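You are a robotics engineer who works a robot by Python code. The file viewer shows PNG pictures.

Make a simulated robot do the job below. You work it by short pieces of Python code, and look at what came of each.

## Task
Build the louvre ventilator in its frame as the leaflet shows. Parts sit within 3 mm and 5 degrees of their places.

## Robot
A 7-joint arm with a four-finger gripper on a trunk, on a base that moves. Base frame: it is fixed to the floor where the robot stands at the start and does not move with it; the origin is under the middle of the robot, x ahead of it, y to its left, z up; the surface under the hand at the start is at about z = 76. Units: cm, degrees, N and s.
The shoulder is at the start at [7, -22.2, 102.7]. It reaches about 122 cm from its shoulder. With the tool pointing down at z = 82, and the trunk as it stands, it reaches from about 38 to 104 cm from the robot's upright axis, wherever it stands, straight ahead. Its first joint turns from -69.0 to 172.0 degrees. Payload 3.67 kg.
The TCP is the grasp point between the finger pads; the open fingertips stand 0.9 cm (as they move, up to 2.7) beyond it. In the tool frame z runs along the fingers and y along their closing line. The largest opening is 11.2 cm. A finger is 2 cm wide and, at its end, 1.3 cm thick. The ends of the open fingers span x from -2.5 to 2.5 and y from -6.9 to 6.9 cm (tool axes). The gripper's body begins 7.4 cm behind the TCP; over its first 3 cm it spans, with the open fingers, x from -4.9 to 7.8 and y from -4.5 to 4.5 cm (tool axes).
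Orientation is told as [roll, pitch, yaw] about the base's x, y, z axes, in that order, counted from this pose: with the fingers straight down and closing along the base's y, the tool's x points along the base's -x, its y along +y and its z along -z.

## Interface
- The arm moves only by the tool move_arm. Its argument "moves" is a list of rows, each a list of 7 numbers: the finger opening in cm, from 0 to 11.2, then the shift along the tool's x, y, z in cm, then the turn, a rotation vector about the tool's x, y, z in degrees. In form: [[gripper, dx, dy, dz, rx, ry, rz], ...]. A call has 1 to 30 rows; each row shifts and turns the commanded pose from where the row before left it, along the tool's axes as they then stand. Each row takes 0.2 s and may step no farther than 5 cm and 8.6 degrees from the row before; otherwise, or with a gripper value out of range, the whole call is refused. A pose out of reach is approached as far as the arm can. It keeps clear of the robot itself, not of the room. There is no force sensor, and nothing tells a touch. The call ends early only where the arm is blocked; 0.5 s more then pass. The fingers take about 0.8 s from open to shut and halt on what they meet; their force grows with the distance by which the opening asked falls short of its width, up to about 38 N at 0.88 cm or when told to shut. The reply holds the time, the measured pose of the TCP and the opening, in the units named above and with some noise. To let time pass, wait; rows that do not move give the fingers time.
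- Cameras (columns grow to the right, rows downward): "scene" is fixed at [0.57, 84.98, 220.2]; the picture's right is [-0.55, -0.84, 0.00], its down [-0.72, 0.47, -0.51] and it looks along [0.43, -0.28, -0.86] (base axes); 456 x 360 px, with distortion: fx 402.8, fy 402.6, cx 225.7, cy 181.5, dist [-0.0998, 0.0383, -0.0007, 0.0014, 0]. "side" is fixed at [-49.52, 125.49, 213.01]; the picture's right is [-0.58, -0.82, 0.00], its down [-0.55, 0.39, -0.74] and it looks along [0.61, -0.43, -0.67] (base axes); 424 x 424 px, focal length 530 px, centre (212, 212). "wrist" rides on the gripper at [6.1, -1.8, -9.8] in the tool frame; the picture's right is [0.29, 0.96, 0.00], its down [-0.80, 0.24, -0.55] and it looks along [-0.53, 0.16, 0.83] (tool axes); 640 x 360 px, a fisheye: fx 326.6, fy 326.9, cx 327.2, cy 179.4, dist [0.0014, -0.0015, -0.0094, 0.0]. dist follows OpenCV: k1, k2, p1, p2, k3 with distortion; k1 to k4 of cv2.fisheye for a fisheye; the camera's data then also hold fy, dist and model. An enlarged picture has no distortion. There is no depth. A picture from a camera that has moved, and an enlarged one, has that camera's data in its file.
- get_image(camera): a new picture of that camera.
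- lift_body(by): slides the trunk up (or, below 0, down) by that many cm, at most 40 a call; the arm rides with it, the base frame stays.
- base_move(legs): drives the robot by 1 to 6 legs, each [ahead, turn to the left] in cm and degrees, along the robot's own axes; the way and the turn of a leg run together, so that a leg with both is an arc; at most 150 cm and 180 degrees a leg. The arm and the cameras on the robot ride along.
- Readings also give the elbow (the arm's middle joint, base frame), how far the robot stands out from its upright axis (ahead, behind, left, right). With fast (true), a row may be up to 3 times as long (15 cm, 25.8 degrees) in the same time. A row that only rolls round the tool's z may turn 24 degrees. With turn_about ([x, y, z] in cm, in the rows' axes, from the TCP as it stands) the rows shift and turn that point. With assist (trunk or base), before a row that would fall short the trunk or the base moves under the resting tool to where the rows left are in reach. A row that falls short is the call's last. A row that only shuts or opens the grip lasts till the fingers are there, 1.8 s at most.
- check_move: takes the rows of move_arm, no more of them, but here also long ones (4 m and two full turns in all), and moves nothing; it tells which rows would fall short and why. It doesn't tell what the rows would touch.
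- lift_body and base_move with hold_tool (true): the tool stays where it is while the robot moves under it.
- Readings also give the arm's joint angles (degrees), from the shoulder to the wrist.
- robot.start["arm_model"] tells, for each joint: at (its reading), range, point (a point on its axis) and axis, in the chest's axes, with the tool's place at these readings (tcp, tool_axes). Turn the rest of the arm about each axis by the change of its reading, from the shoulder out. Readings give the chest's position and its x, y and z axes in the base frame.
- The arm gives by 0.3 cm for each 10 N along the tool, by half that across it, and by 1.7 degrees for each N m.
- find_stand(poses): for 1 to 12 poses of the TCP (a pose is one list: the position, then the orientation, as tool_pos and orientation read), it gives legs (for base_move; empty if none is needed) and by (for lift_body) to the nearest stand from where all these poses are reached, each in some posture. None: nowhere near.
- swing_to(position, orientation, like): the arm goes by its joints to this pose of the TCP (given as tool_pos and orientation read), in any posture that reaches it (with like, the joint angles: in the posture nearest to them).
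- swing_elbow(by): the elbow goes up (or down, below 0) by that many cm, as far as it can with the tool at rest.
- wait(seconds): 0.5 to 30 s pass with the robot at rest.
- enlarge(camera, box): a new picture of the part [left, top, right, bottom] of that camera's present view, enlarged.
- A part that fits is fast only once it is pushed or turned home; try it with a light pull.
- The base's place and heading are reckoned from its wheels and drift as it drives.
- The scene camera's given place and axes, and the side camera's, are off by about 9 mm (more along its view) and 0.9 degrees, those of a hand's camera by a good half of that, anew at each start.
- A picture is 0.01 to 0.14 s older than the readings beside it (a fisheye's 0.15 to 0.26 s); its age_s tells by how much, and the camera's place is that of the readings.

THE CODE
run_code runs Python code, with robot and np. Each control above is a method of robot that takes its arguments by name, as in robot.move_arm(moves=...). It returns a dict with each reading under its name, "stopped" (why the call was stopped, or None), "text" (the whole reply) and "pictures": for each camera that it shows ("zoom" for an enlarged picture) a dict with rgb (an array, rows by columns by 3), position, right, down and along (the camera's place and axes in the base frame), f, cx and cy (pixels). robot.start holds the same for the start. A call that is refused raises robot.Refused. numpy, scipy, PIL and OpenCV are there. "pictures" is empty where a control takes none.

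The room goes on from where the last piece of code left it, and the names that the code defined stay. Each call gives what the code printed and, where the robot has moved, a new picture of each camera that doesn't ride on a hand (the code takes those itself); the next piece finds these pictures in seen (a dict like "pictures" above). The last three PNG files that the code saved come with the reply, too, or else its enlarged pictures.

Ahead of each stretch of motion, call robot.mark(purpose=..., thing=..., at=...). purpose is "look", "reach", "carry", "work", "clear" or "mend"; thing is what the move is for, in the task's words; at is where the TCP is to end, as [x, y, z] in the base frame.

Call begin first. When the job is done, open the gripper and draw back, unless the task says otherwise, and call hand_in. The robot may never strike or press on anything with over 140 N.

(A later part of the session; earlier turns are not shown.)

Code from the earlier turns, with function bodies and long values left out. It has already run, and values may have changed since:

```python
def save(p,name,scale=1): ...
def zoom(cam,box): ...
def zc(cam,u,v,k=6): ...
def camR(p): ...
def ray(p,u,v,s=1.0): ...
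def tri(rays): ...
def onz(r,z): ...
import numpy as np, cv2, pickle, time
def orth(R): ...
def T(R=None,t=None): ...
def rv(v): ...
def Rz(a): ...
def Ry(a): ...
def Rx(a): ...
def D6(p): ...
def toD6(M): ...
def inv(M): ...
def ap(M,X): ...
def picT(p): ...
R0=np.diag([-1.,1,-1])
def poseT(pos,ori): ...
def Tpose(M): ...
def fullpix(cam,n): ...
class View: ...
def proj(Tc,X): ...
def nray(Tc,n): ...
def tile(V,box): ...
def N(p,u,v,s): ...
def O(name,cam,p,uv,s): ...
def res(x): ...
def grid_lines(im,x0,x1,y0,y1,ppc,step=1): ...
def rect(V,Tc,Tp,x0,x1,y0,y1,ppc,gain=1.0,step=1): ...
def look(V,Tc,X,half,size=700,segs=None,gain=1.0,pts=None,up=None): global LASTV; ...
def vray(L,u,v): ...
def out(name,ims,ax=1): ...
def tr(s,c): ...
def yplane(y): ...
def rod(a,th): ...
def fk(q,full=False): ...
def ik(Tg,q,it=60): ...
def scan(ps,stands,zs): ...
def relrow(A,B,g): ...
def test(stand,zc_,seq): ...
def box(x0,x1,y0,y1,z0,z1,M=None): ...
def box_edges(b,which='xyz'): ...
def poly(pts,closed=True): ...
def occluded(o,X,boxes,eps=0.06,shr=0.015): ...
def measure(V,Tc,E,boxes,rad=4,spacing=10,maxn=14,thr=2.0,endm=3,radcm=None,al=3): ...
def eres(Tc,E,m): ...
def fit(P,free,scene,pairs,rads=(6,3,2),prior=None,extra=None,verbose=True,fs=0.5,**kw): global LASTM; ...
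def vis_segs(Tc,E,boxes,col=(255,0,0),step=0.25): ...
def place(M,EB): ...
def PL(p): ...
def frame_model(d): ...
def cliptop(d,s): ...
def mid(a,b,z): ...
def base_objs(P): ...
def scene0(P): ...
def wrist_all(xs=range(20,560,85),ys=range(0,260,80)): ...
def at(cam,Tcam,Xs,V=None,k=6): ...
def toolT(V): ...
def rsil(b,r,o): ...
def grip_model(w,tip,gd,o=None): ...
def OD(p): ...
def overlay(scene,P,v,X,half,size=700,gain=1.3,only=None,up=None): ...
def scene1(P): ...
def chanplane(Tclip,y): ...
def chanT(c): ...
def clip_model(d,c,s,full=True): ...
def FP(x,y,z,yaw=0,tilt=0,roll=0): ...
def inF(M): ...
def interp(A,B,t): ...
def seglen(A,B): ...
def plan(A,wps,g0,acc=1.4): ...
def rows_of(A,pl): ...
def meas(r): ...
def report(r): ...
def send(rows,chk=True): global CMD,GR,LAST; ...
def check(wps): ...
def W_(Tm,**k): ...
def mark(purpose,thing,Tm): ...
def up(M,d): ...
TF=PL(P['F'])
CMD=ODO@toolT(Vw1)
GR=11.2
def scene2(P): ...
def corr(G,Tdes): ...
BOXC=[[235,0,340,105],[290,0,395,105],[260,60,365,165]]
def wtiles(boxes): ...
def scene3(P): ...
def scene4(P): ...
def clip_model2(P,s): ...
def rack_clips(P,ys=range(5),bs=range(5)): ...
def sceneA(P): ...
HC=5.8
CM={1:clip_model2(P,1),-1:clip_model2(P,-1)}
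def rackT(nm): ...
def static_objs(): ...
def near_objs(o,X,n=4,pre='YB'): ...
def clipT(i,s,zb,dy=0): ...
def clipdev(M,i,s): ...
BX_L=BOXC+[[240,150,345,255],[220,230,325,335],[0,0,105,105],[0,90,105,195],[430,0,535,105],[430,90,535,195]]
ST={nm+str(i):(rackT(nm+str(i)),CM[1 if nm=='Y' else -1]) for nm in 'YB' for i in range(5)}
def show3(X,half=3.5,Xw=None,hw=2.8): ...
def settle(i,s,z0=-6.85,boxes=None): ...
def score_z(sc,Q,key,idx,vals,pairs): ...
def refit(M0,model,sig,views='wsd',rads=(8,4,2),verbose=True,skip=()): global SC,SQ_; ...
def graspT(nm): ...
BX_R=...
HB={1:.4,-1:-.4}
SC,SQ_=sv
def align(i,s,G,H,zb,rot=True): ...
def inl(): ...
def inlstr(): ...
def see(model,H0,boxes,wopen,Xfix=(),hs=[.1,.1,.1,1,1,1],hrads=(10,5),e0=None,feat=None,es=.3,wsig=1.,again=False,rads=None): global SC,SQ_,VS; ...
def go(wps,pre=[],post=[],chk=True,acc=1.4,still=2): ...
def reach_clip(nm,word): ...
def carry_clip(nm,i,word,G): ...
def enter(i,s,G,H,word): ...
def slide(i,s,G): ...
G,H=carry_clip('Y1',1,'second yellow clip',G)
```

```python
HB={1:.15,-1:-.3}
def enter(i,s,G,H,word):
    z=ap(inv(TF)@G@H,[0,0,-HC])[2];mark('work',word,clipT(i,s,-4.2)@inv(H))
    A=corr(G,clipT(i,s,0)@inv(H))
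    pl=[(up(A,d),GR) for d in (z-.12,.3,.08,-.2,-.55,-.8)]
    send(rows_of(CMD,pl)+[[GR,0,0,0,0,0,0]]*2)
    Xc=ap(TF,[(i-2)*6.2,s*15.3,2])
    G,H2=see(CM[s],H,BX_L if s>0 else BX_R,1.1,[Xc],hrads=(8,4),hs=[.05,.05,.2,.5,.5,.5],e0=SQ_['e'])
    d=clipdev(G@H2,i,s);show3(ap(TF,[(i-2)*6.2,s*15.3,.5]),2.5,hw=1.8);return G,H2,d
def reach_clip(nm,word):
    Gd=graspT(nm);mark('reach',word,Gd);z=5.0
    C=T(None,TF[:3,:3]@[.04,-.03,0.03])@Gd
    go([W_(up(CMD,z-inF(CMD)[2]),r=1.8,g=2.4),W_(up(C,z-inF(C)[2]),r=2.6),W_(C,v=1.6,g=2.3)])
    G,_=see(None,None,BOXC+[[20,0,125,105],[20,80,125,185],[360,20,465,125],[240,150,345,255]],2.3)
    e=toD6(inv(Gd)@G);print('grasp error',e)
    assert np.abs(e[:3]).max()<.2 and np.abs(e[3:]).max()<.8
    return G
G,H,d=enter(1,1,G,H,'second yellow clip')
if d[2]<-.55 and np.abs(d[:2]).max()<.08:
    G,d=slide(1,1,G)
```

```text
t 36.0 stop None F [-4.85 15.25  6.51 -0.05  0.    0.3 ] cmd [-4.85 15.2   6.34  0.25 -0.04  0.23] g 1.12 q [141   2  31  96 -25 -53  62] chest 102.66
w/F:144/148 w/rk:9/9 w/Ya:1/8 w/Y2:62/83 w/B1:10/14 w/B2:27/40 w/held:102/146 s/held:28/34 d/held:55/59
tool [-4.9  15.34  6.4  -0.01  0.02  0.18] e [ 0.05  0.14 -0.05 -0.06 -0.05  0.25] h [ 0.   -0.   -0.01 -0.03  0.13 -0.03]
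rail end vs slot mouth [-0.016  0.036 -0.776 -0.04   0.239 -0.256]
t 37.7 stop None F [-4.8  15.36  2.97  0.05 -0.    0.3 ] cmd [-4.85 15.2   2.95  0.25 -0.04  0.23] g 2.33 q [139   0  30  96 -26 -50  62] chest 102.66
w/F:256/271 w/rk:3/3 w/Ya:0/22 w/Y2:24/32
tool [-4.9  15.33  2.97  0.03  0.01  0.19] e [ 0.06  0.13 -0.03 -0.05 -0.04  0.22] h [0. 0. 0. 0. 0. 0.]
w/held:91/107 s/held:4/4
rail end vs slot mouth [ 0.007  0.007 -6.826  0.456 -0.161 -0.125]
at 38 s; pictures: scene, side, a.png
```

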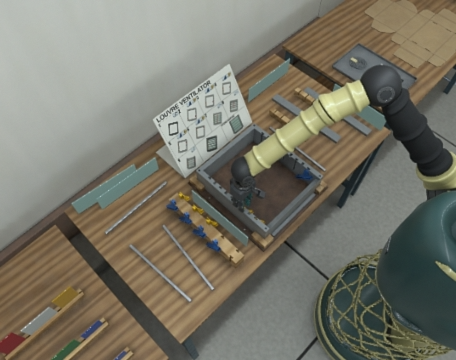

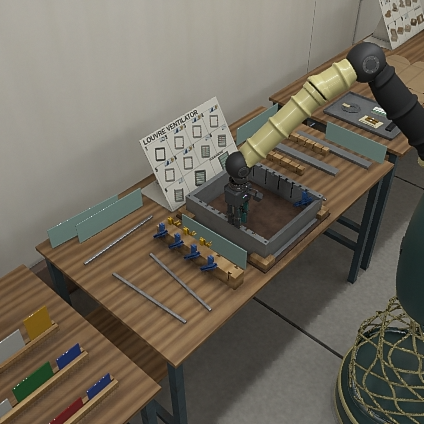

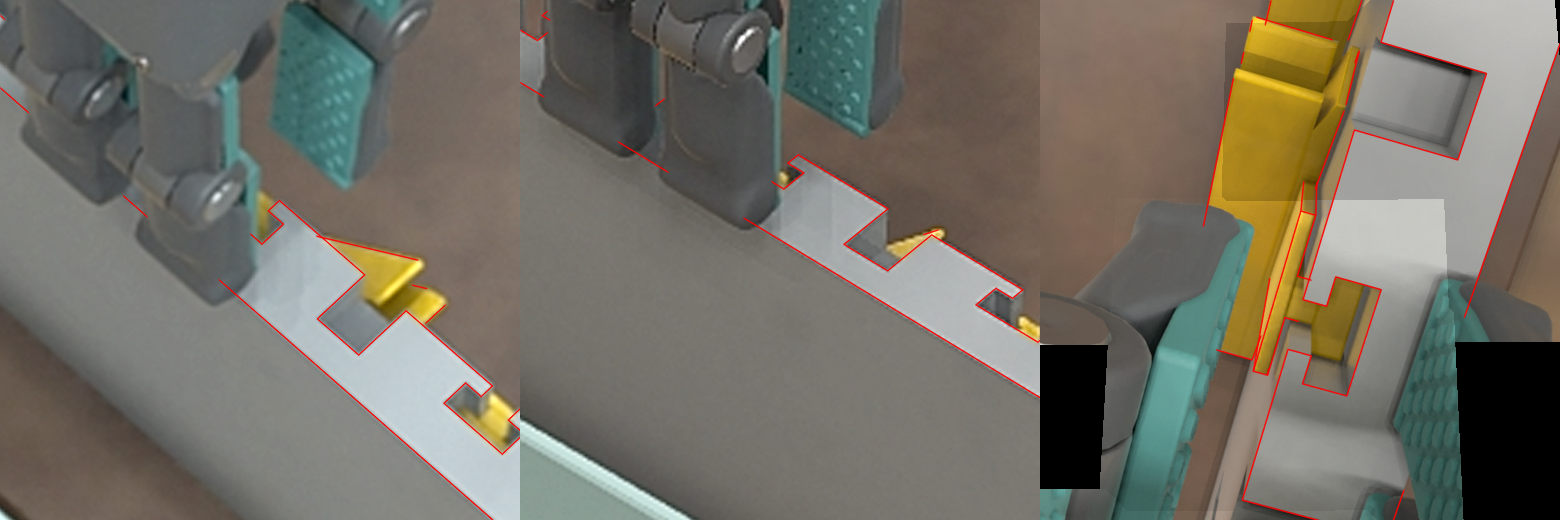

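```python
ST['Ya']=(TF@T(None,[-6.2,0,0])@inv(TF)@ST['Yb'][0],CM[1])
def do_clip(nm,i,word):
    s=1 if nm[0]=='Y' else -1
    G=reach_clip(nm,word)
    G,H=carry_clip(nm,i,word,G)
    fr={p[0]+p[1]:np.sum(np.abs(r)<1.)/max(m[3],1) for p,m,r in zip(*LASTM[:3])}
    d=clipdev(G@H,i,s)
    globals().update(G=G,H=H)
    assert fr['wF']>.8 and fr['wheld']>.5 and max(fr['sheld'],fr['dheld'])>.7 and np.abs(d[:2]).max()<.35 and d[2]>.35 and np.abs(d[3:]).max()<1.3,fr
    G,H,d=enter(i,s,G,H,word);globals().update(G=G,H=H)
    assert d[2]<-.55 and np.abs(d[:2]).max()<.09
    G,d=slide(i,s,G);globals().update(G=G)
    assert abs(d[2]+6.83)<.1
do_clip('B1',1,'second blue clip')
```

```text
t 40.4 stop None F [-6.6  32.16 -0.42  0.05 -0.    0.2 ] cmd [-6.45 31.91 -0.41  0.    0.    0.  ] g 2.33 q [129 -13  34  77 -22 -56  66] chest 102.7
w/F:0/2 w/rk:2/5 w/B1:130/191 w/B2:77/105
tool [-6.58 32.06 -0.42  0.01  0.22  0.03] e [ 0.13  0.14  0.01 -0.22  0.03 -0.01] h [0. 0. 0. 0. 0. 0.]
grasp error [ 0.09  0.11 -0.02 -0.22  0.03 -0.01]
t 45.4 stop None F [ -5.03 -15.1    7.56   0.05   0.3    0.  ] cmd [ -4.95 -15.19   7.72  -0.     0.3    0.  ] g 1.1 q [157  24  14 119 -38 -49  52] chest 102.64
w/F:194/200 w/rk:3/3 w/Ba:7/11 w/Yb:100/134 w/Ya:36/120 w/Y2:18/24 w/held:107/182 s/held:54/60 d/held:73/81
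tool [ -5.07 -15.22   7.66   0.1    0.38  -0.11] e [ 0.13 -0.03  0.05 -0.08 -0.11 -0.1 ] h [ 0.01 -0.   -0.03 -0.31 -0.22  0.38]
rail end vs slot mouth [-0.044  0.063  0.509 -0.233 -0.327  0.476]
rail end vs slot mouth [-0.044  0.063  0.509 -0.233 -0.327  0.476]
t 47.1 stop None F [ -4.97 -15.46   6.18  -0.45   0.6    0.4 ] cmd [ -4.86 -15.29   6.4   -0.48   0.53   0.32] g 1.1 q [156  24  13 119 -38 -47  52] chest 102.64
w/F:222/225 w/rk:3/3 w/Ba:4/9 w/Yb:98/128 w/Ya:24/93 w/Y2:4/4 w/held:111/168 s/held:53/59 d/held:73/80
tool [ -4.9  -15.32   6.31  -0.39   0.71   0.39] e [ 0.04 -0.03  0.09 -0.17  0.06 -0.08] h [-0.01 -0.    0.02 -0.11  0.05 -0.08]
rail end vs slot mouth [ 0.054 -0.005 -0.81  -0.021  0.222 -0.101]
t 48.8 stop None F [ -4.93 -15.48   3.03  -0.35   0.6    0.4 ] cmd [ -4.86 -15.29   3.09  -0.48   0.53   0.32] g 2.33 q [153  24  12 120 -39 -44  54] chest 102.67
w/F:299/303 w/Ba:4/9 w/Yb:71/83 w/Ya:8/56
tool [ -4.99 -15.31   3.02  -0.28   0.74   0.25] e [ 0.13 -0.02  0.07 -0.21 -0.07 -0.2 ] h [0. 0. 0. 0. 0. 0.]
w/held:40/50 s/held:53/55 d/held:75/79
rail end vs slot mouth [ 0.051  0.024 -6.85  -0.177 -0.012 -0.311]
at 49 s; pictures: scene, side, a.png
```

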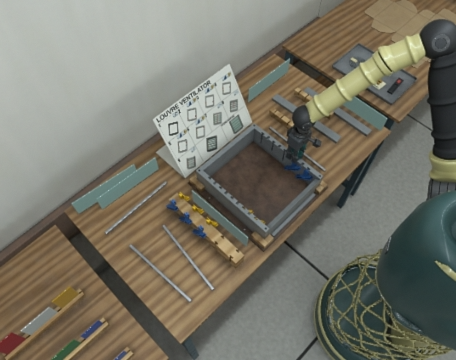

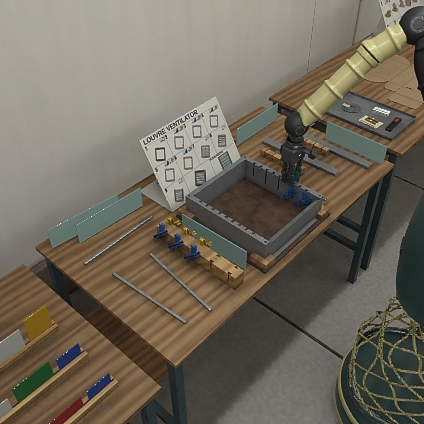

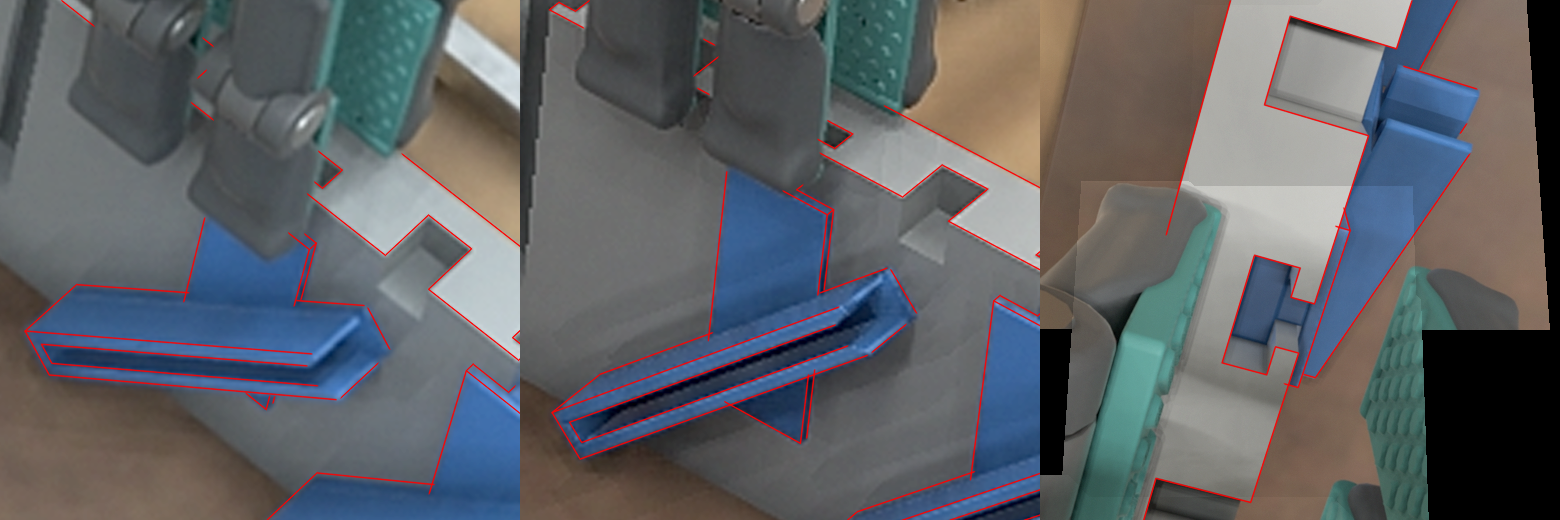

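```python
def reach_clip(nm,word):
    Gd=graspT(nm);mark('reach',word,Gd);z=5.0
    C=T(None,TF[:3,:3]@GB)@Gd
    go([W_(up(CMD,z-inF(CMD)[2]),r=1.8,g=2.4),W_(up(C,z-inF(C)[2]),r=2.6),W_(C,v=1.6,g=2.3)])
    G,_=see(None,None,BOXC+[[20,0,125,105],[20,80,125,185],[360,20,465,125],[240,150,345,255]],2.3)
    e=toD6(inv(Gd)@G);print('grasp error',e);globals().update(G=G)
    assert np.abs(e[:3]).max()<.22 and np.abs(e[3:]).max()<.9
    return G
GB=[.11,-.12,.03]
do_clip('Y2',2,'third yellow clip')
```

```text
t 52.8 stop None F [ 1.3  27.84 -0.41 -0.05  0.1   0.2 ] cmd [ 1.42 27.91 -0.41  0.    0.    0.  ] g 2.33 q [126  -8  32  73 -26 -59  61] chest 102.69
w/F:145/145 w/rk:3/5 w/Y2:115/181 w/B2:22/53 w/Y3:66/84
tool [ 1.21 28.01 -0.42  0.17  0.17  0.12] e [ 0.2   0.1   0.01 -0.17  0.12 -0.17] h [0. 0. 0. 0. 0. 0.]
grasp error [ 0.09 -0.02 -0.02 -0.17  0.12 -0.17]
t 56.4 stop None F [ 1.35 15.09  7.86 -0.05  0.1   0.2 ] cmd [ 1.25 15.11  7.73  0.   -0.15 -0.  ] g 1.1 q [137   4  31  87 -27 -58  58] chest 102.62
w/F:170/172 w/rk:10/11 w/Yb:17/21 w/Y3:36/46 w/B2:55/63 w/held:112/155 s/held:33/38 d/held:60/66
tool [ 1.3  15.14  7.78  0.14  0.07  0.18] e [-0.05  0.03 -0.05 -0.22  0.18 -0.14] h [-0.03 -0.01  0.02  0.64 -0.44 -0.31]
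rail end vs slot mouth [ 0.083 -0.089  0.682  0.86  -0.257 -0.17 ]
rail end vs slot mouth [ 0.083 -0.089  0.682  0.86  -0.257 -0.17 ]
t 58.3 stop None F [ 1.33 15.35  6.32  0.05 -0.8  -0.  ] cmd [ 1.2  15.3   6.24  0.16 -1.01  0.26] g 1.1 q [136   2  30  88 -27 -57  59] chest 102.62
w/F:157/158 w/rk:5/7 w/Yb:17/21 w/Y3:27/30 w/B2:15/16 w/held:102/146 s/held:27/33 d/held:45/53
tool [ 1.16 15.37  6.27  0.14 -0.85 -0.07] e [ 0.04  0.06 -0.02 -0.16 -0.33  0.03] h [ 0.02  0.   -0.03 -0.22  0.58 -0.06]
rail end vs slot mouth [-0.07   0.008 -0.871 -0.279  0.068 -0.227]
t 60.0 stop None F [ 1.24 15.17  3.06  0.05 -1.    0.5 ] cmd [ 1.2  15.3   2.98  0.16 -1.01  0.26] g 2.34 q [134   2  30  88 -28 -55  59] chest 102.64
w/F:249/258 w/rk:4/4 w/Yb:2/22
tool [ 1.13 15.19  2.99  0.06 -0.93  0.38] e [ 0.07 -0.11 -0.01 -0.08  0.12  0.1 ] h [0. 0. 0. 0. 0. 0.]
w/held:93/110 s/held:4/4
rail end vs slot mouth [ 0.036 -0.01  -6.84   0.231 -0.23   0.217]
at 60 s; pictures: scene, side, a.png
```

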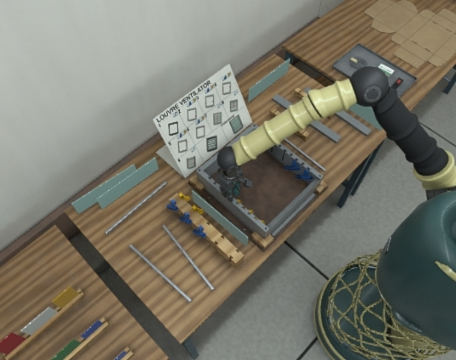

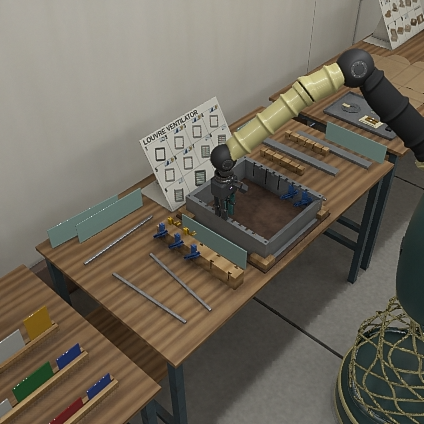

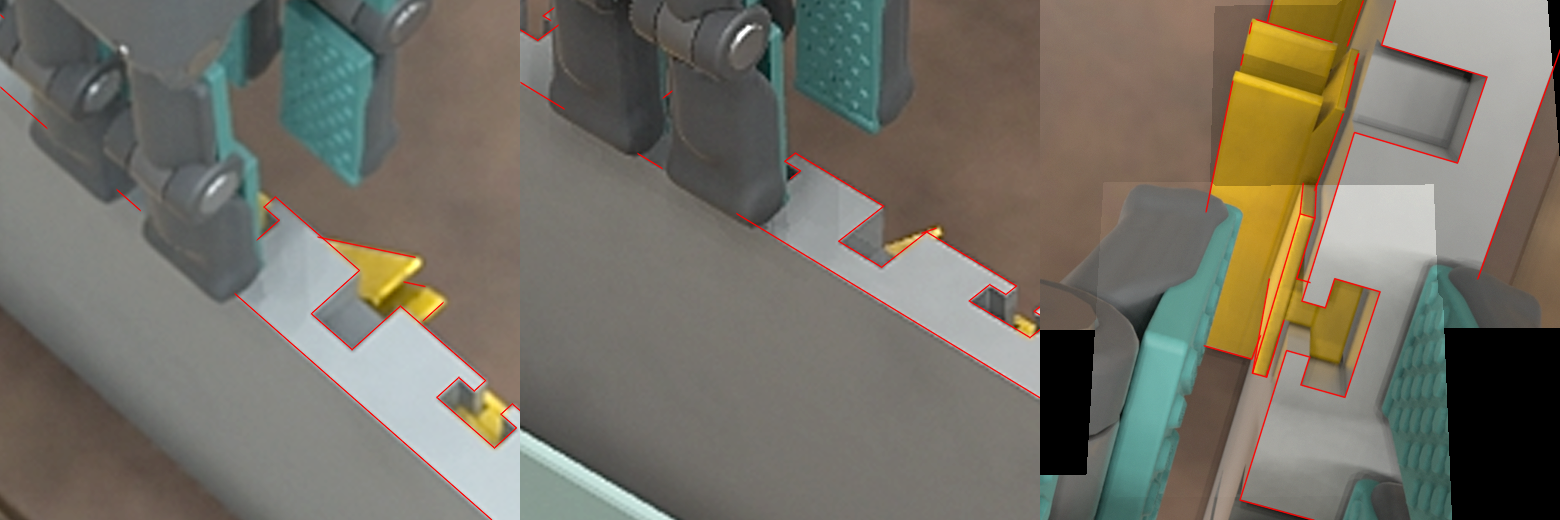

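```python
GB=[.16,-.12,.03]
do_clip('B2',2,'third blue clip')
```

```text
t 62.7 stop None F [ 1.5  31.72 -0.42  0.05 -0.    0.1 ] cmd [ 1.47 31.82 -0.41  0.    0.    0.  ] g 2.34 q [123 -11  33  66 -25 -62  61] chest 102.75
w/F:0/1 w/rk:3/6 w/B2:134/188 w/B3:69/102
tool [ 1.41 31.82 -0.35  0.02  0.19  0.01] e [ 0.06 -0.   -0.06 -0.19  0.01 -0.02] h [0. 0. 0. 0. 0. 0.]
grasp error [-0.1  -0.12 -0.09 -0.19  0.01 -0.02]
t 67.7 stop None F [  1.47 -15.36   7.63   0.05   0.3   -0.1 ] cmd [  1.44 -15.19   7.8    0.     0.3    0.  ] g 1.1 q [152  27  16 110 -39 -53  50] chest 102.72
w/F:232/240 w/rk:9/11 w/Bb:10/10 w/Yc:105/134 w/Yb:98/119 w/held:121/186 s/held:53/59 d/held:76/81
tool [  1.43 -15.31   7.69   0.11   0.38  -0.14] e [ 0.02 -0.12  0.11 -0.08 -0.14 -0.11] h [-0.   -0.02  0.02  0.72  0.03  0.15]
rail end vs slot mouth [ 0.035  0.064  0.513  0.794 -0.11   0.262]
rail end vs slot mouth [ 0.035  0.064  0.513  0.794 -0.11   0.262]
t 69.4 stop None F [  1.34 -15.22   6.42  -0.35  -0.7   -0.1 ] cmd [  1.42 -15.16   6.48  -0.26  -0.49   0.11] g 1.1 q [151  26  15 111 -40 -52  51] chest 102.72
w/F:208/217 w/rk:8/10 w/Bb:11/11 w/Yc:96/119 w/Yb:77/86 w/held:125/171 s/held:55/59 d/held:74/80
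tool [  1.33 -15.22   6.48  -0.36  -0.52  -0.26] e [ 0.09 -0.06  0.    0.02 -0.37  0.1 ] h [-0.   -0.    0.01 -0.14  0.03 -0.04]
rail end vs slot mouth [-0.051  0.037 -0.687 -0.234 -0.201 -0.255]
t 71.2 stop None F [  1.44 -15.1    2.99  -0.15  -0.6    0.1 ] cmd [  1.42 -15.16   3.    -0.26  -0.49   0.11] g 2.31 q [148  25  15 111 -41 -49  52] chest 102.59
w/F:274/279 w/Bb:0/13 w/Yc:64/77 w/Yb:39/42
tool [  1.39 -15.06   3.    -0.24  -0.66   0.01] e [ 0.03  0.1  -0.    0.17 -0.1  -0.02] h [0. 0. 0. 0. 0. 0.]
w/held:54/66 s/held:54/56 d/held:70/76
rail end vs slot mouth [ 0.047 -0.003 -6.853 -0.488 -0.161  0.517]
at 71 s; pictures: scene, side, a.png
```

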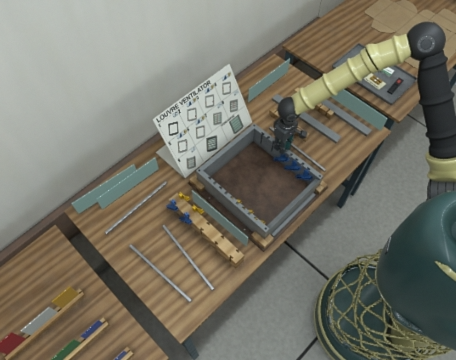

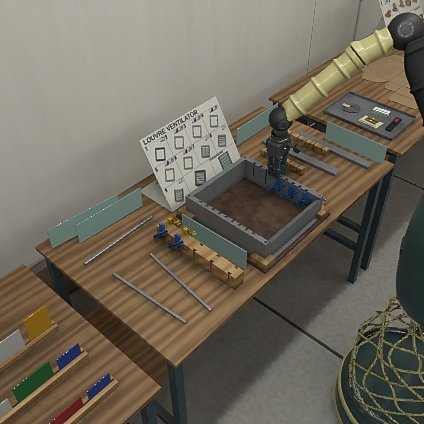

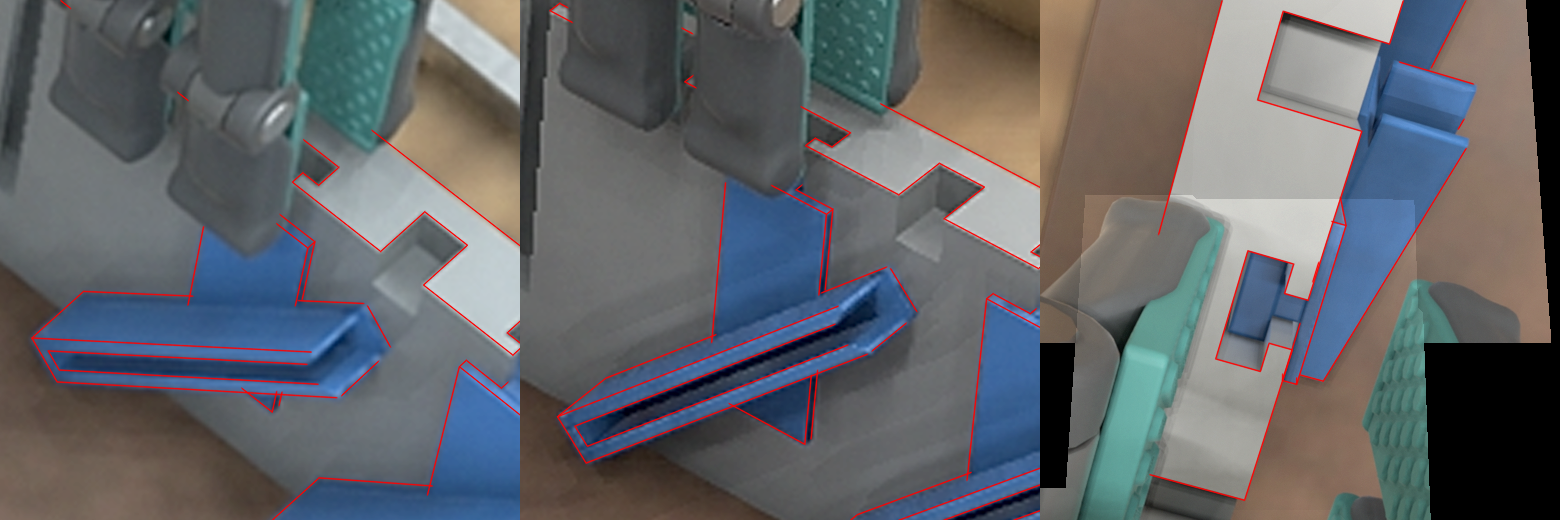

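```python
GB=[.11,-.07,.02]
do_clip('Y3',3,'fourth yellow clip')
```

```text
t 75.3 stop None F [ 9.41 27.99 -0.22  0.15 -0.1   0.1 ] cmd [ 9.22 27.96 -0.42 -0.    0.    0.  ] g 2.31 q [119  -7  32  59 -27 -66  56] chest 102.78
w/F:140/151 w/rk:4/6 w/Y3:136/180 w/B3:29/60 w/Y4:71/100
tool [ 9.14 28.01 -0.22  0.21 -0.   -0.  ] e [ 0.08  0.05 -0.2   0.   -0.   -0.21] h [0. 0. 0. 0. 0. 0.]
grasp error [-0.03 -0.02 -0.22  0.   -0.   -0.21]
t 79.0 stop None F [ 7.88 15.05  7.91  0.15 -0.1   0.1 ] cmd [ 7.57 15.11  7.92  0.   -0.15 -0.  ] g 1.15 q [132   4  31  78 -29 -63  54] chest 102.79
w/F:146/150 w/rk:9/10 w/Yc:25/25 w/Y4:4/14 w/B3:67/86 w/held:108/155 s/held:33/39 d/held:62/66
tool [ 7.68 15.03  8.    0.22  0.05  0.07] e [-0.11 -0.08 -0.08 -0.2   0.07 -0.22] h [-0.05  0.    0.    0.18 -0.69 -0.37]
rail end vs slot mouth [ 0.164 -0.235  0.691  0.381 -0.618 -0.156]
rail end vs slot mouth [ 0.164 -0.235  0.691  0.381 -0.618 -0.156]
t 80.7 stop None F [ 7.58 15.28  6.61  0.05 -0.4   0.3 ] cmd [ 7.48 15.39  6.41  0.15 -0.53  0.62] g 1.15 q [131   4  31  78 -29 -62  55] chest 102.79
w/F:132/136 w/rk:6/10 w/Yc:4/6 w/Y4:2/8 w/B3:52/67 w/held:106/147 s/held:28/35 d/held:50/57
tool [ 7.48 15.36  6.55  0.23 -0.44  0.27] e [ 0.   -0.03 -0.14 -0.09 -0.35 -0.07] h [-0.    0.    0.01 -0.07 -0.08  0.  ]
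rail end vs slot mouth [-0.055  0.031 -0.742 -0.168 -0.5   -0.14 ]
t 82.4 stop None F [ 7.48 15.35  2.88  0.15 -0.4   0.6 ] cmd [ 7.48 15.39  2.86  0.15 -0.53  0.62] g 2.29 q [129   4  30  79 -30 -60  55] chest 102.79
w/F:217/234 w/rk:5/5 w/Yc:13/22 w/B3:0/5
tool [ 7.42 15.4   2.93  0.23 -0.29  0.61] e [ 0.06  0.01 -0.07 -0.24 -0.01 -0.08] h [0. 0. 0. 0. 0. 0.]
w/held:74/105 s/held:3/3
rail end vs slot mouth [ 0.016  0.034 -6.916  0.568 -0.149 -0.818]
at 82 s; pictures: scene, side, a.png
```

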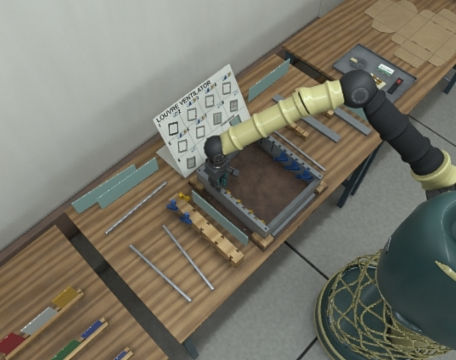

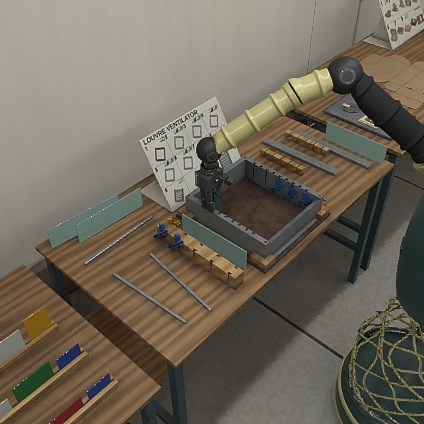

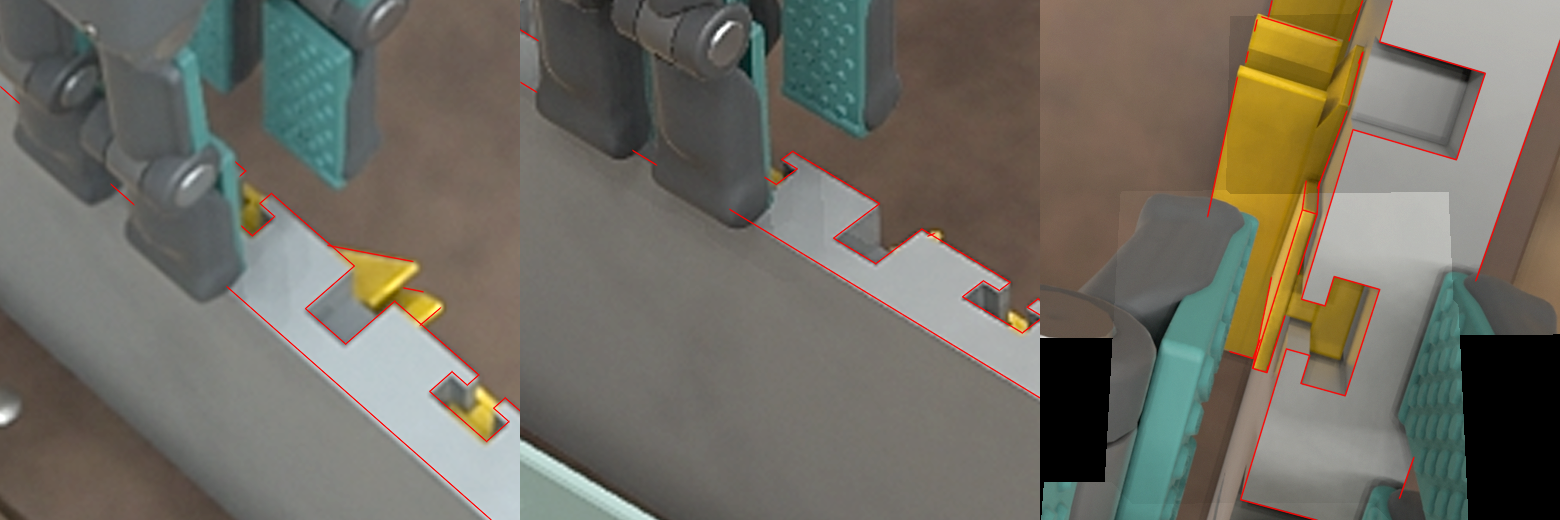

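```python
def reach_clip(nm,word):
    Gd=graspT(nm);mark('reach',word,Gd);z=5.0
    C=T(None,TF[:3,:3]@GB)@Gd
    go([W_(up(CMD,z-inF(CMD)[2]),r=1.8,g=2.4),W_(up(C,z-inF(C)[2]),r=2.6),W_(C,v=1.6,g=2.3)])
    G,_=see(None,None,BOXC+[[20,0,125,105],[20,80,125,185],[360,20,465,125],[240,150,345,255]],2.3)
    e=toD6(inv(Gd)@G);print('grasp error',e);globals().update(G=G)
    assert np.abs(e[:2]).max()<.22 and abs(e[2])<.35 and np.abs(e[3:]).max()<.9
    return G
GB=[.08,-.04,-.08]
do_clip('B3',3,'fourth blue clip')
```

```text
t 85.2 stop None F [ 9.2  31.86 -0.42  0.15  0.3   0.  ] cmd [ 9.19 31.9  -0.52 -0.    0.    0.  ] g 2.29 q [116 -10  33  52 -27 -69  56] chest 102.52
w/F:0/5 w/rk:4/6 w/B3:131/187 w/B4:70/106
tool [ 9.16 31.87 -0.35  0.21  0.49 -0.01] e [ 0.03 -0.04 -0.17 -0.49 -0.01 -0.21] h [0. 0. 0. 0. 0. 0.]
grasp error [-0.05 -0.08 -0.09 -0.49 -0.01 -0.21]
t 90.2 stop None F [  7.63 -15.37   7.75   0.05   0.4    0.  ] cmd [  7.58 -15.19   7.79   0.     0.3    0.  ] g 1.14 q [147  28  18 101 -39 -57  46] chest 102.74
w/F:176/181 w/rk:9/9 w/Bc:6/10 w/Yd:37/133 w/held:119/185 s/held:54/56 d/held:71/79
tool [  7.6  -15.27   7.76   0.16   0.32  -0.09] e [-0.02 -0.08  0.03 -0.02 -0.09 -0.16] h [ 0.03 -0.01  0.   -0.15  0.17  0.08]
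rail end vs slot mouth [ 0.088  0.014  0.569 -0.125  0.07   0.243]
rail end vs slot mouth [ 0.088  0.014  0.569 -0.125  0.07   0.243]
t 91.9 stop None F [  7.4  -15.35   6.46  -0.25   0.3   -0.2 ] cmd [  7.49 -15.23   6.43  -0.24   0.42  -0.07] g 1.14 q [146  28  18 102 -40 -56  47] chest 102.73
w/F:173/191 w/rk:2/9 w/Bc:9/10 w/Yd:22/128 w/held:123/170 s/held:47/53 d/held:68/77
tool [  7.48 -15.32   6.41  -0.34   0.45  -0.16] e [ 0.01 -0.1   0.01 -0.03 -0.09  0.1 ] h [ 0.    0.   -0.01 -0.05  0.01  0.04]
rail end vs slot mouth [-0.029 -0.009 -0.792 -0.048  0.02  -0.221]
t 93.6 stop None F [  7.67 -15.28   2.9   -0.35   0.6   -0.1 ] cmd [  7.49 -15.23   3.01  -0.24   0.42  -0.07] g 2.34 q [144  28  17 103 -41 -52  48] chest 102.73
w/F:257/262 w/rk:6/6 w/Bc:0/9 w/Yd:18/82
tool [  7.55 -15.33   2.91  -0.3    0.62  -0.21] e [-0.06 -0.1   0.1  -0.2  -0.14  0.06] h [0. 0. 0. 0. 0. 0.]
w/held:48/51 s/held:50/51 d/held:69/75
rail end vs slot mouth [ 0.053  0.029 -6.857 -0.155 -0.081 -0.303]
at 94 s; pictures: scene, side, a.png
```

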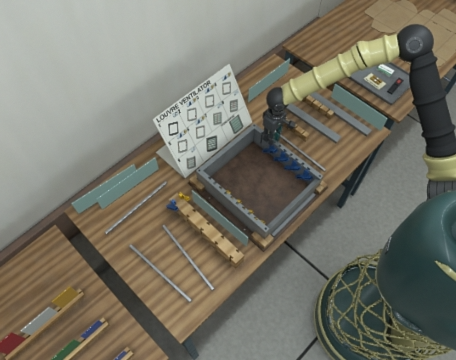

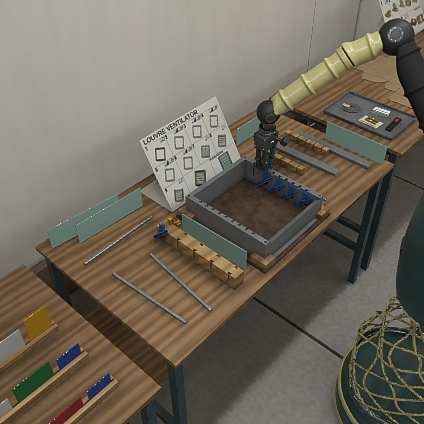

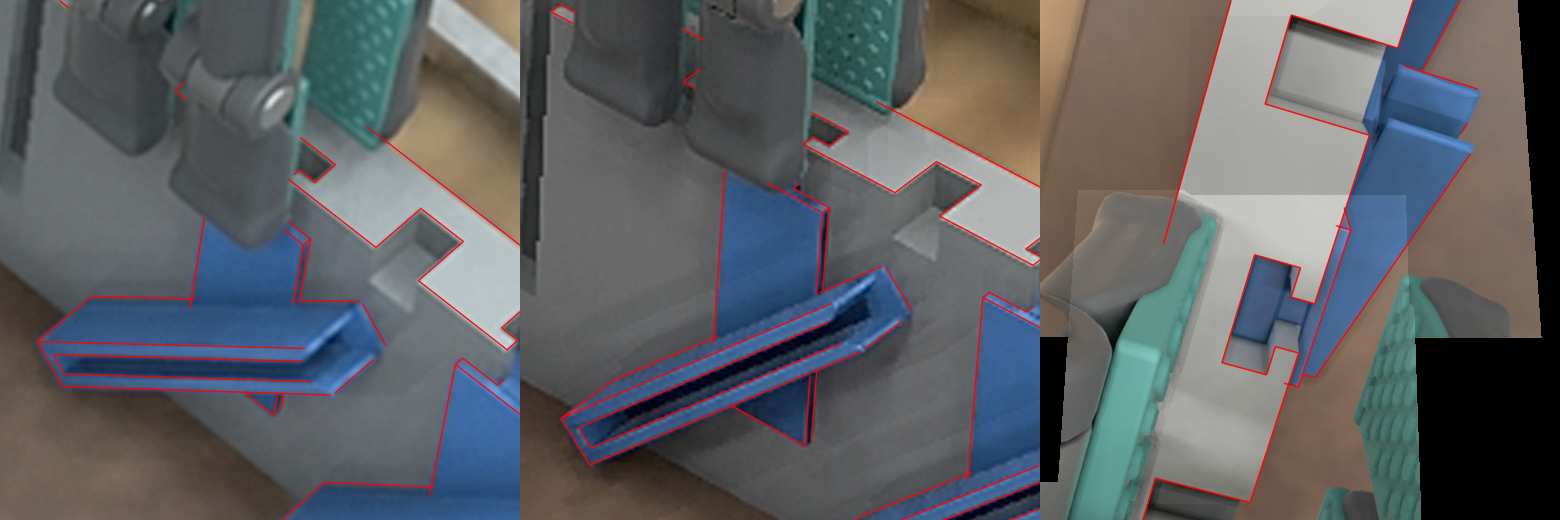

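```python
ST['Yd']=(clipT(3,1,-6.84)@D6(np.array([.02,-.03,0,.35,-.15,0])),CM[1])
GB=[.06,-.03,-.08]
do_clip('Y4',4,'fifth yellow clip')
```

```text
t 97.7 stop None F [16.91 27.85 -0.41  0.15  0.2   0.2 ] cmd [16.97 28.   -0.52 -0.    0.   -0.  ] g 2.34 q [110  -8  32  40 -28 -74  48] chest 102.75
w/F:35/40 w/rk:9/9 w/Y4:137/182 w/B4:11/54
tool [16.81 28.01 -0.37  0.17  0.27  0.14] e [ 0.16  0.01 -0.15 -0.27  0.14 -0.16] h [0. 0. 0. 0. 0. 0.]
grasp error [ 0.1  -0.02 -0.07 -0.27  0.14 -0.16]
t 101.2 stop None F [13.67 15.01  7.71  0.05 -0.    0.2 ] cmd [13.64 15.11  7.78 -0.   -0.15 -0.  ] g 1.12 q [127   5  32  68 -30 -68  51] chest 102.75
w/F:80/92 w/rk:22/24 w/Yd:11/25 w/B4:68/100 w/held:126/155 s/held:18/36 d/held:30/62
tool [13.68 15.04  7.8   0.23  0.28  0.05] e [-0.04 -0.07 -0.02 -0.43  0.04 -0.23] h [-0.03  0.    0.03  0.17  0.29 -0.53]
rail end vs slot mouth [ 0.014 -0.202  0.656  0.6    0.333 -0.301]
rail end vs slot mouth [ 0.014 -0.202  0.656  0.6    0.333 -0.301]
Traceback (most recent call last):
  File "code57", line 4, in <module>
    do_clip('Y4',4,'fifth yellow clip')
    ~~~~~~~^^^^^^^^^^^^^^^^^^^^^^^^^^^^
  File "code52", line 10, in do_clip
    assert fr['wF']>.8 and fr['wheld']>.5 and max(fr['sheld'],fr['dheld'])>.7 and np.abs(d[:2]).max()<.35 and d[2]>.35 and np.abs(d[3:]).max()<1.3,fr
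           ^^^^^^^^^^^^^^^^^^^^^^^^^^^^^^^^^^^^^^^^^^^^^^^^^^^^^^^^^^^^^^^^^^^^^^^^^^^^^^^^^^^^^^^^^^^^^^^^^^^^^^^^^^^^^^^^^^^^^^^^^^^^^^^^^^^^^^^
AssertionError: {'wF': np.float64(0.8695652173913043), 'wrk': np.float64(0.9166666666666666), 'wYd': np.float64(0.44), 'wYc': np.float64(0.0), 'wB4': np.float64(0.68), 'wYb': np.float64(0.0), 'wheld': np.float64(0.8129032258064516), 'sheld': np.float64(0.5), 'dheld': np.float64(0.4838709677419355)}
at 101 s; pictures: scene, side, a.png
```

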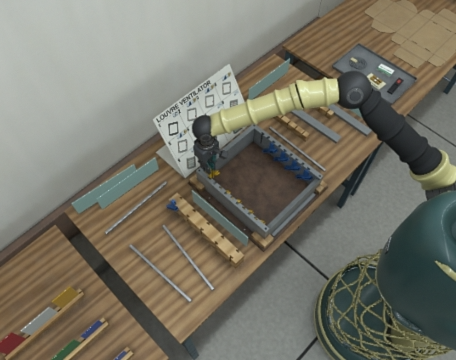

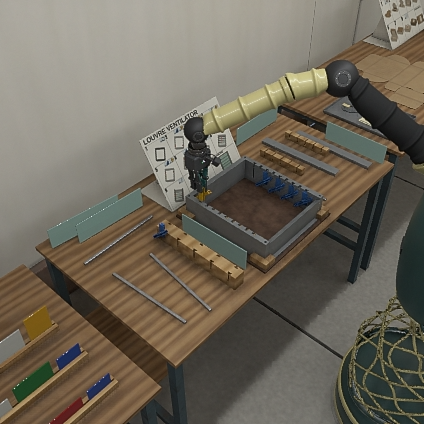

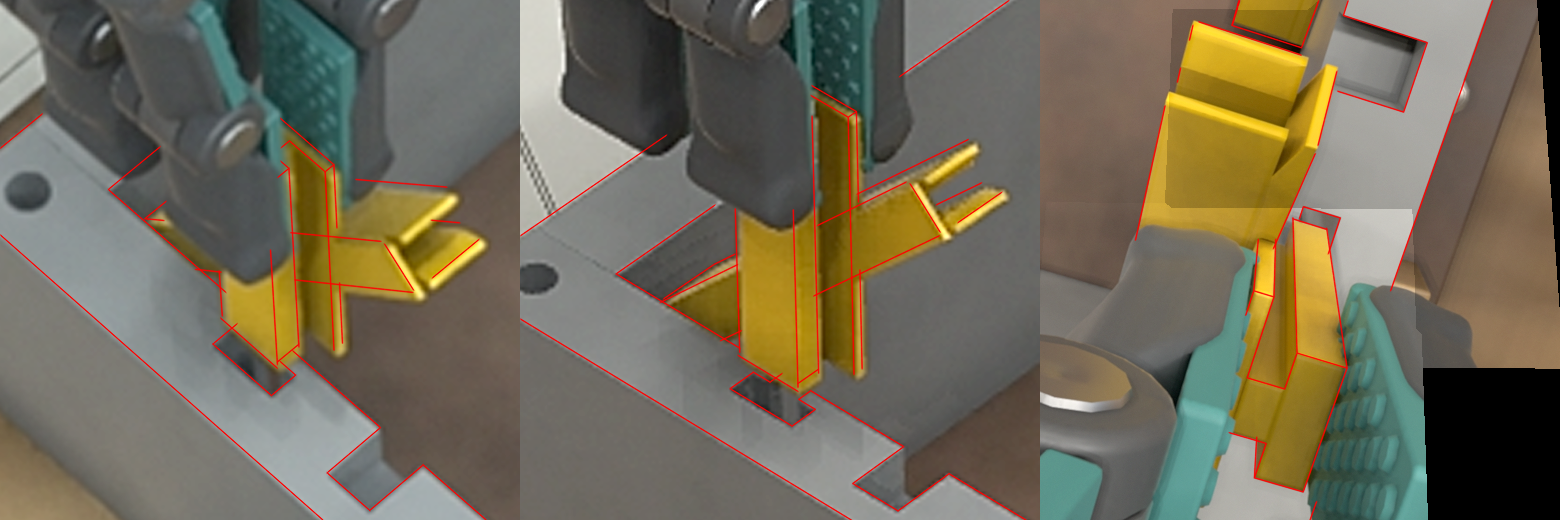

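```python
H0=H@inv(D6(SQ_['h']));z6=np.zeros(6)
prs=[('w','F',1),('w','rk',1),('w','B4',2),('w','held',1),('s','held',.5),('d','held',.5)]
best=None
for de in ([0,0,0,0,0,0],[.08,0,0,0,.3,0],[.08,0,0,0,0,0],[.08,0,.1,0,.3,0]):
  for dh in ([0,0,0,0,0,0],[-.05,0,-.1,0,0,0]):
    Q=dict(e=SQ_['e']+de,h=SQ_['h']+dh)
    Q=fit(Q,dict(e=.3,h=[.1,.05,.15,.7,1,.7]),SC,prs,rads=(8,5,3,2),verbose=False,spacing=7,prior=dict(e=z6,h=z6))
    print(inl(),inlstr(),Q['e'],Q['h'])
    if best is None or inl()>best[0]: best=(inl(),Q)
SQ_=best[1];G=CMD@D6(SQ_['e']);H=H0@D6(SQ_['h']);d=clipdev(G@H,4,1)
show3(ap(TF,[12.4,15.3,3]),4.5,ap(G,[2.3,0,3.5]),3)
```

```text
327 w/F:74/91 w/rk:12/24 w/B4:52/100 w/held:120/155 s/held:23/36 d/held:46/62 [ 0.01 -0.07  0.04 -0.52 -0.34 -0.31] [-0.03  0.    0.03  0.15  0.32 -0.53]
321 w/F:86/90 w/rk:23/24 w/B4:73/100 w/held:56/155 s/held:29/37 d/held:54/63 [-0.06 -0.07 -0.04 -0.4   0.19 -0.2 ] [-0.11 -0.   -0.09 -0.16 -0.05 -0.79]
310 w/F:58/91 w/rk:18/24 w/B4:31/100 w/held:121/155 s/held:30/36 d/held:52/62 [ 0.17 -0.03 -0.07 -0.15 -0.73 -0.18] [-0.03  0.    0.02  0.26  0.24 -0.55]
286 w/F:59/91 w/rk:20/24 w/B4:75/100 w/held:48/154 s/held:30/37 d/held:54/63 [ 0.04 -0.05 -0.26  0.1   0.3   0.08] [-0.12  0.02 -0.25  0.03 -0.8  -0.63]
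310 w/F:58/91 w/rk:18/24 w/B4:31/100 w/held:121/155 s/held:30/36 d/held:52/62 [ 0.17 -0.03 -0.07 -0.15 -0.73 -0.18] [-0.03  0.    0.02  0.26  0.24 -0.55]
286 w/F:61/91 w/rk:20/24 w/B4:75/100 w/held:47/154 s/held:30/38 d/held:53/63 [ 0.04 -0.05 -0.26  0.09  0.28  0.08] [-0.12  0.02 -0.24  0.05 -0.9  -0.62]
298 w/F:53/91 w/rk:4/24 w/B4:33/100 w/held:125/155 s/held:30/36 d/held:53/62 [ 0.13 -0.03 -0.03 -0.24 -0.44 -0.33] [-0.03  0.    0.02  0.24  0.23 -0.54]
233 w/F:51/90 w/rk:9/24 w/B4:36/101 w/held:50/155 s/held:30/37 d/held:57/63 [-0.01 -0.04 -0.09 -0.23  0.67 -0.39] [-0.13  0.   -0.1   0.12 -0.92 -0.69]
rail end vs slot mouth [ 0.011 -0.191  0.586  0.676 -0.02  -0.217]
at 101 s; pictures: a.png
```

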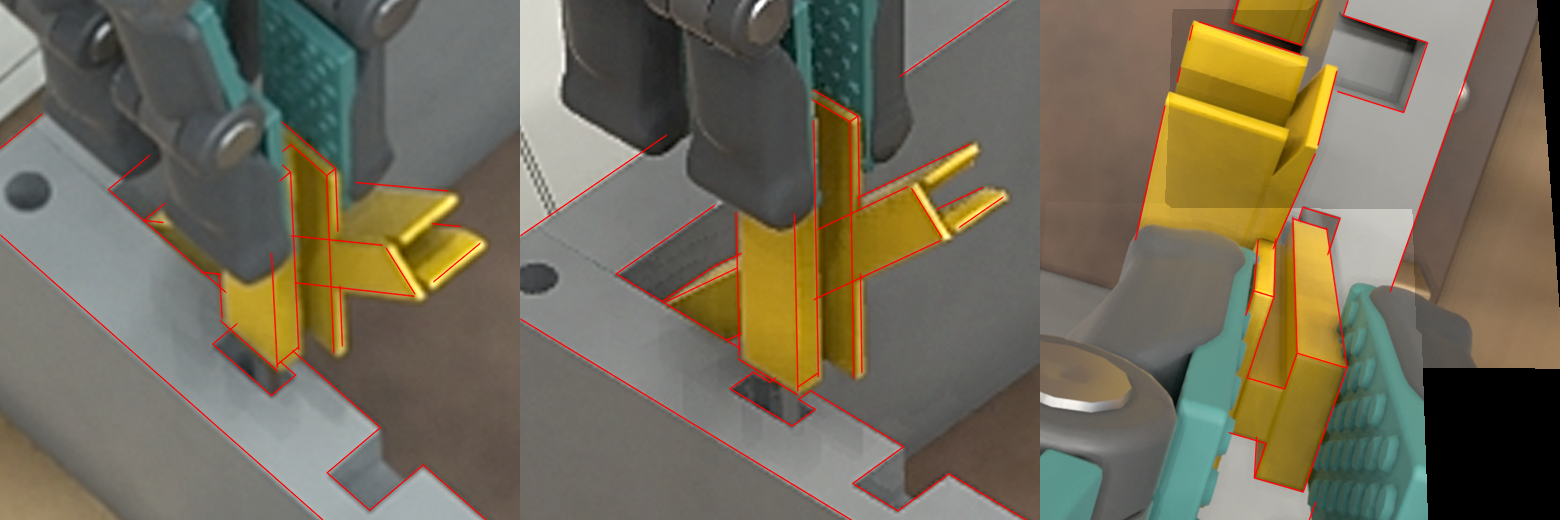

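```python
r=robot.wait(seconds=.5)
Xc=ap(TF,[12.4,15.3,3])
G,H=see(CM[1],H0,BX_L,1.1,[Xc],hrads=(14,7,4),hs=[.1,.05,.15,.7,1,.7]);d=clipdev(G@H,4,1)
show3(Xc,4.5,ap(G,[2.3,0,3.5]),3)
```

```text
w/F:85/90 w/rk:24/24 w/Yd:24/26 w/B4:74/100 w/held:120/155 s/held:29/36 d/held:53/62
tool [13.6  15.04  7.77  0.21  0.24  0.23] e [ 0.04 -0.06  0.   -0.39  0.23 -0.21] h [-0.03  0.    0.03  0.27  0.17 -0.53]
rail end vs slot mouth [-0.082 -0.19   0.632  0.652  0.404 -0.322]
at 102 s; pictures: scene, side, a.png
```

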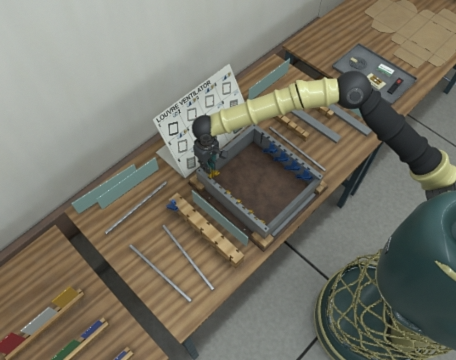

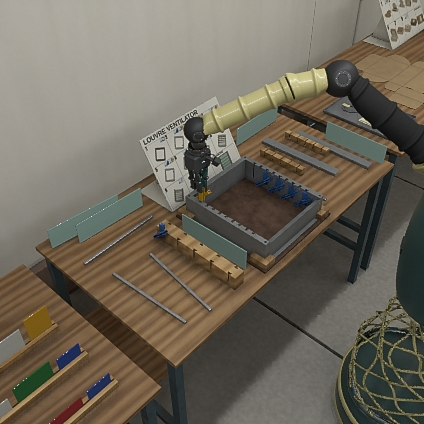

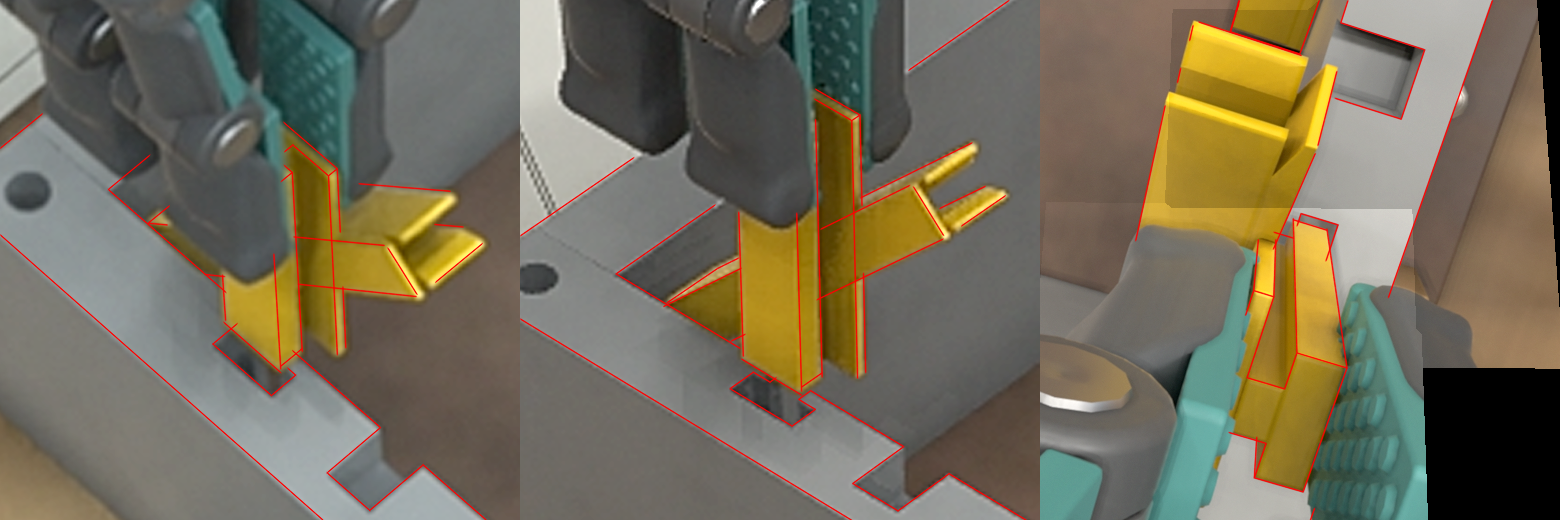

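```python
G,H,d=enter(4,1,G,H,'fifth yellow clip')
assert d[2]<-.55 and np.abs(d[:2]).max()<.12
G,d=slide(4,1,G)
```

```text
t 103.5 stop None F [13.72 15.17  6.44  0.55 -0.5  -0.4 ] cmd [13.68 15.38  6.35  0.32 -0.8  -0.4 ] g 1.12 q [126   4  31  68 -30 -66  50] chest 102.75
w/F:83/90 w/rk:21/23 w/Yd:7/22 w/B4:63/91 w/held:106/145 s/held:24/32 d/held:45/54
tool [13.59 15.28  6.45  0.72 -0.27 -0.41] e [ 0.09 -0.1  -0.1  -0.53 -0.01 -0.39] h [-0.   -0.    0.01  0.1  -0.33  0.  ]
rail end vs slot mouth [ 0.017 -0.018 -0.694  0.241 -0.573  0.192]
t 105.1 stop None F [13.71 15.22  2.82  0.55 -0.8  -0.51] cmd [13.68 15.38  2.9   0.32 -0.8  -0.4 ] g 2.32 q [124   4  30  69 -31 -64  51] chest 102.6
w/F:127/150 w/rk:0/3 w/Yd:8/21 w/B4:0/4
tool [13.74 15.34  2.83  0.67 -0.91  0.24] e [-0.06 -0.04  0.07  0.1   0.65 -0.36] h [0. 0. 0. 0. 0. 0.]
w/held:74/108 s/held:4/4
rail end vs slot mouth [ 0.042 -0.042 -6.898 -0.099 -0.557  0.503]
at 105 s; pictures: scene, side, a.png
```

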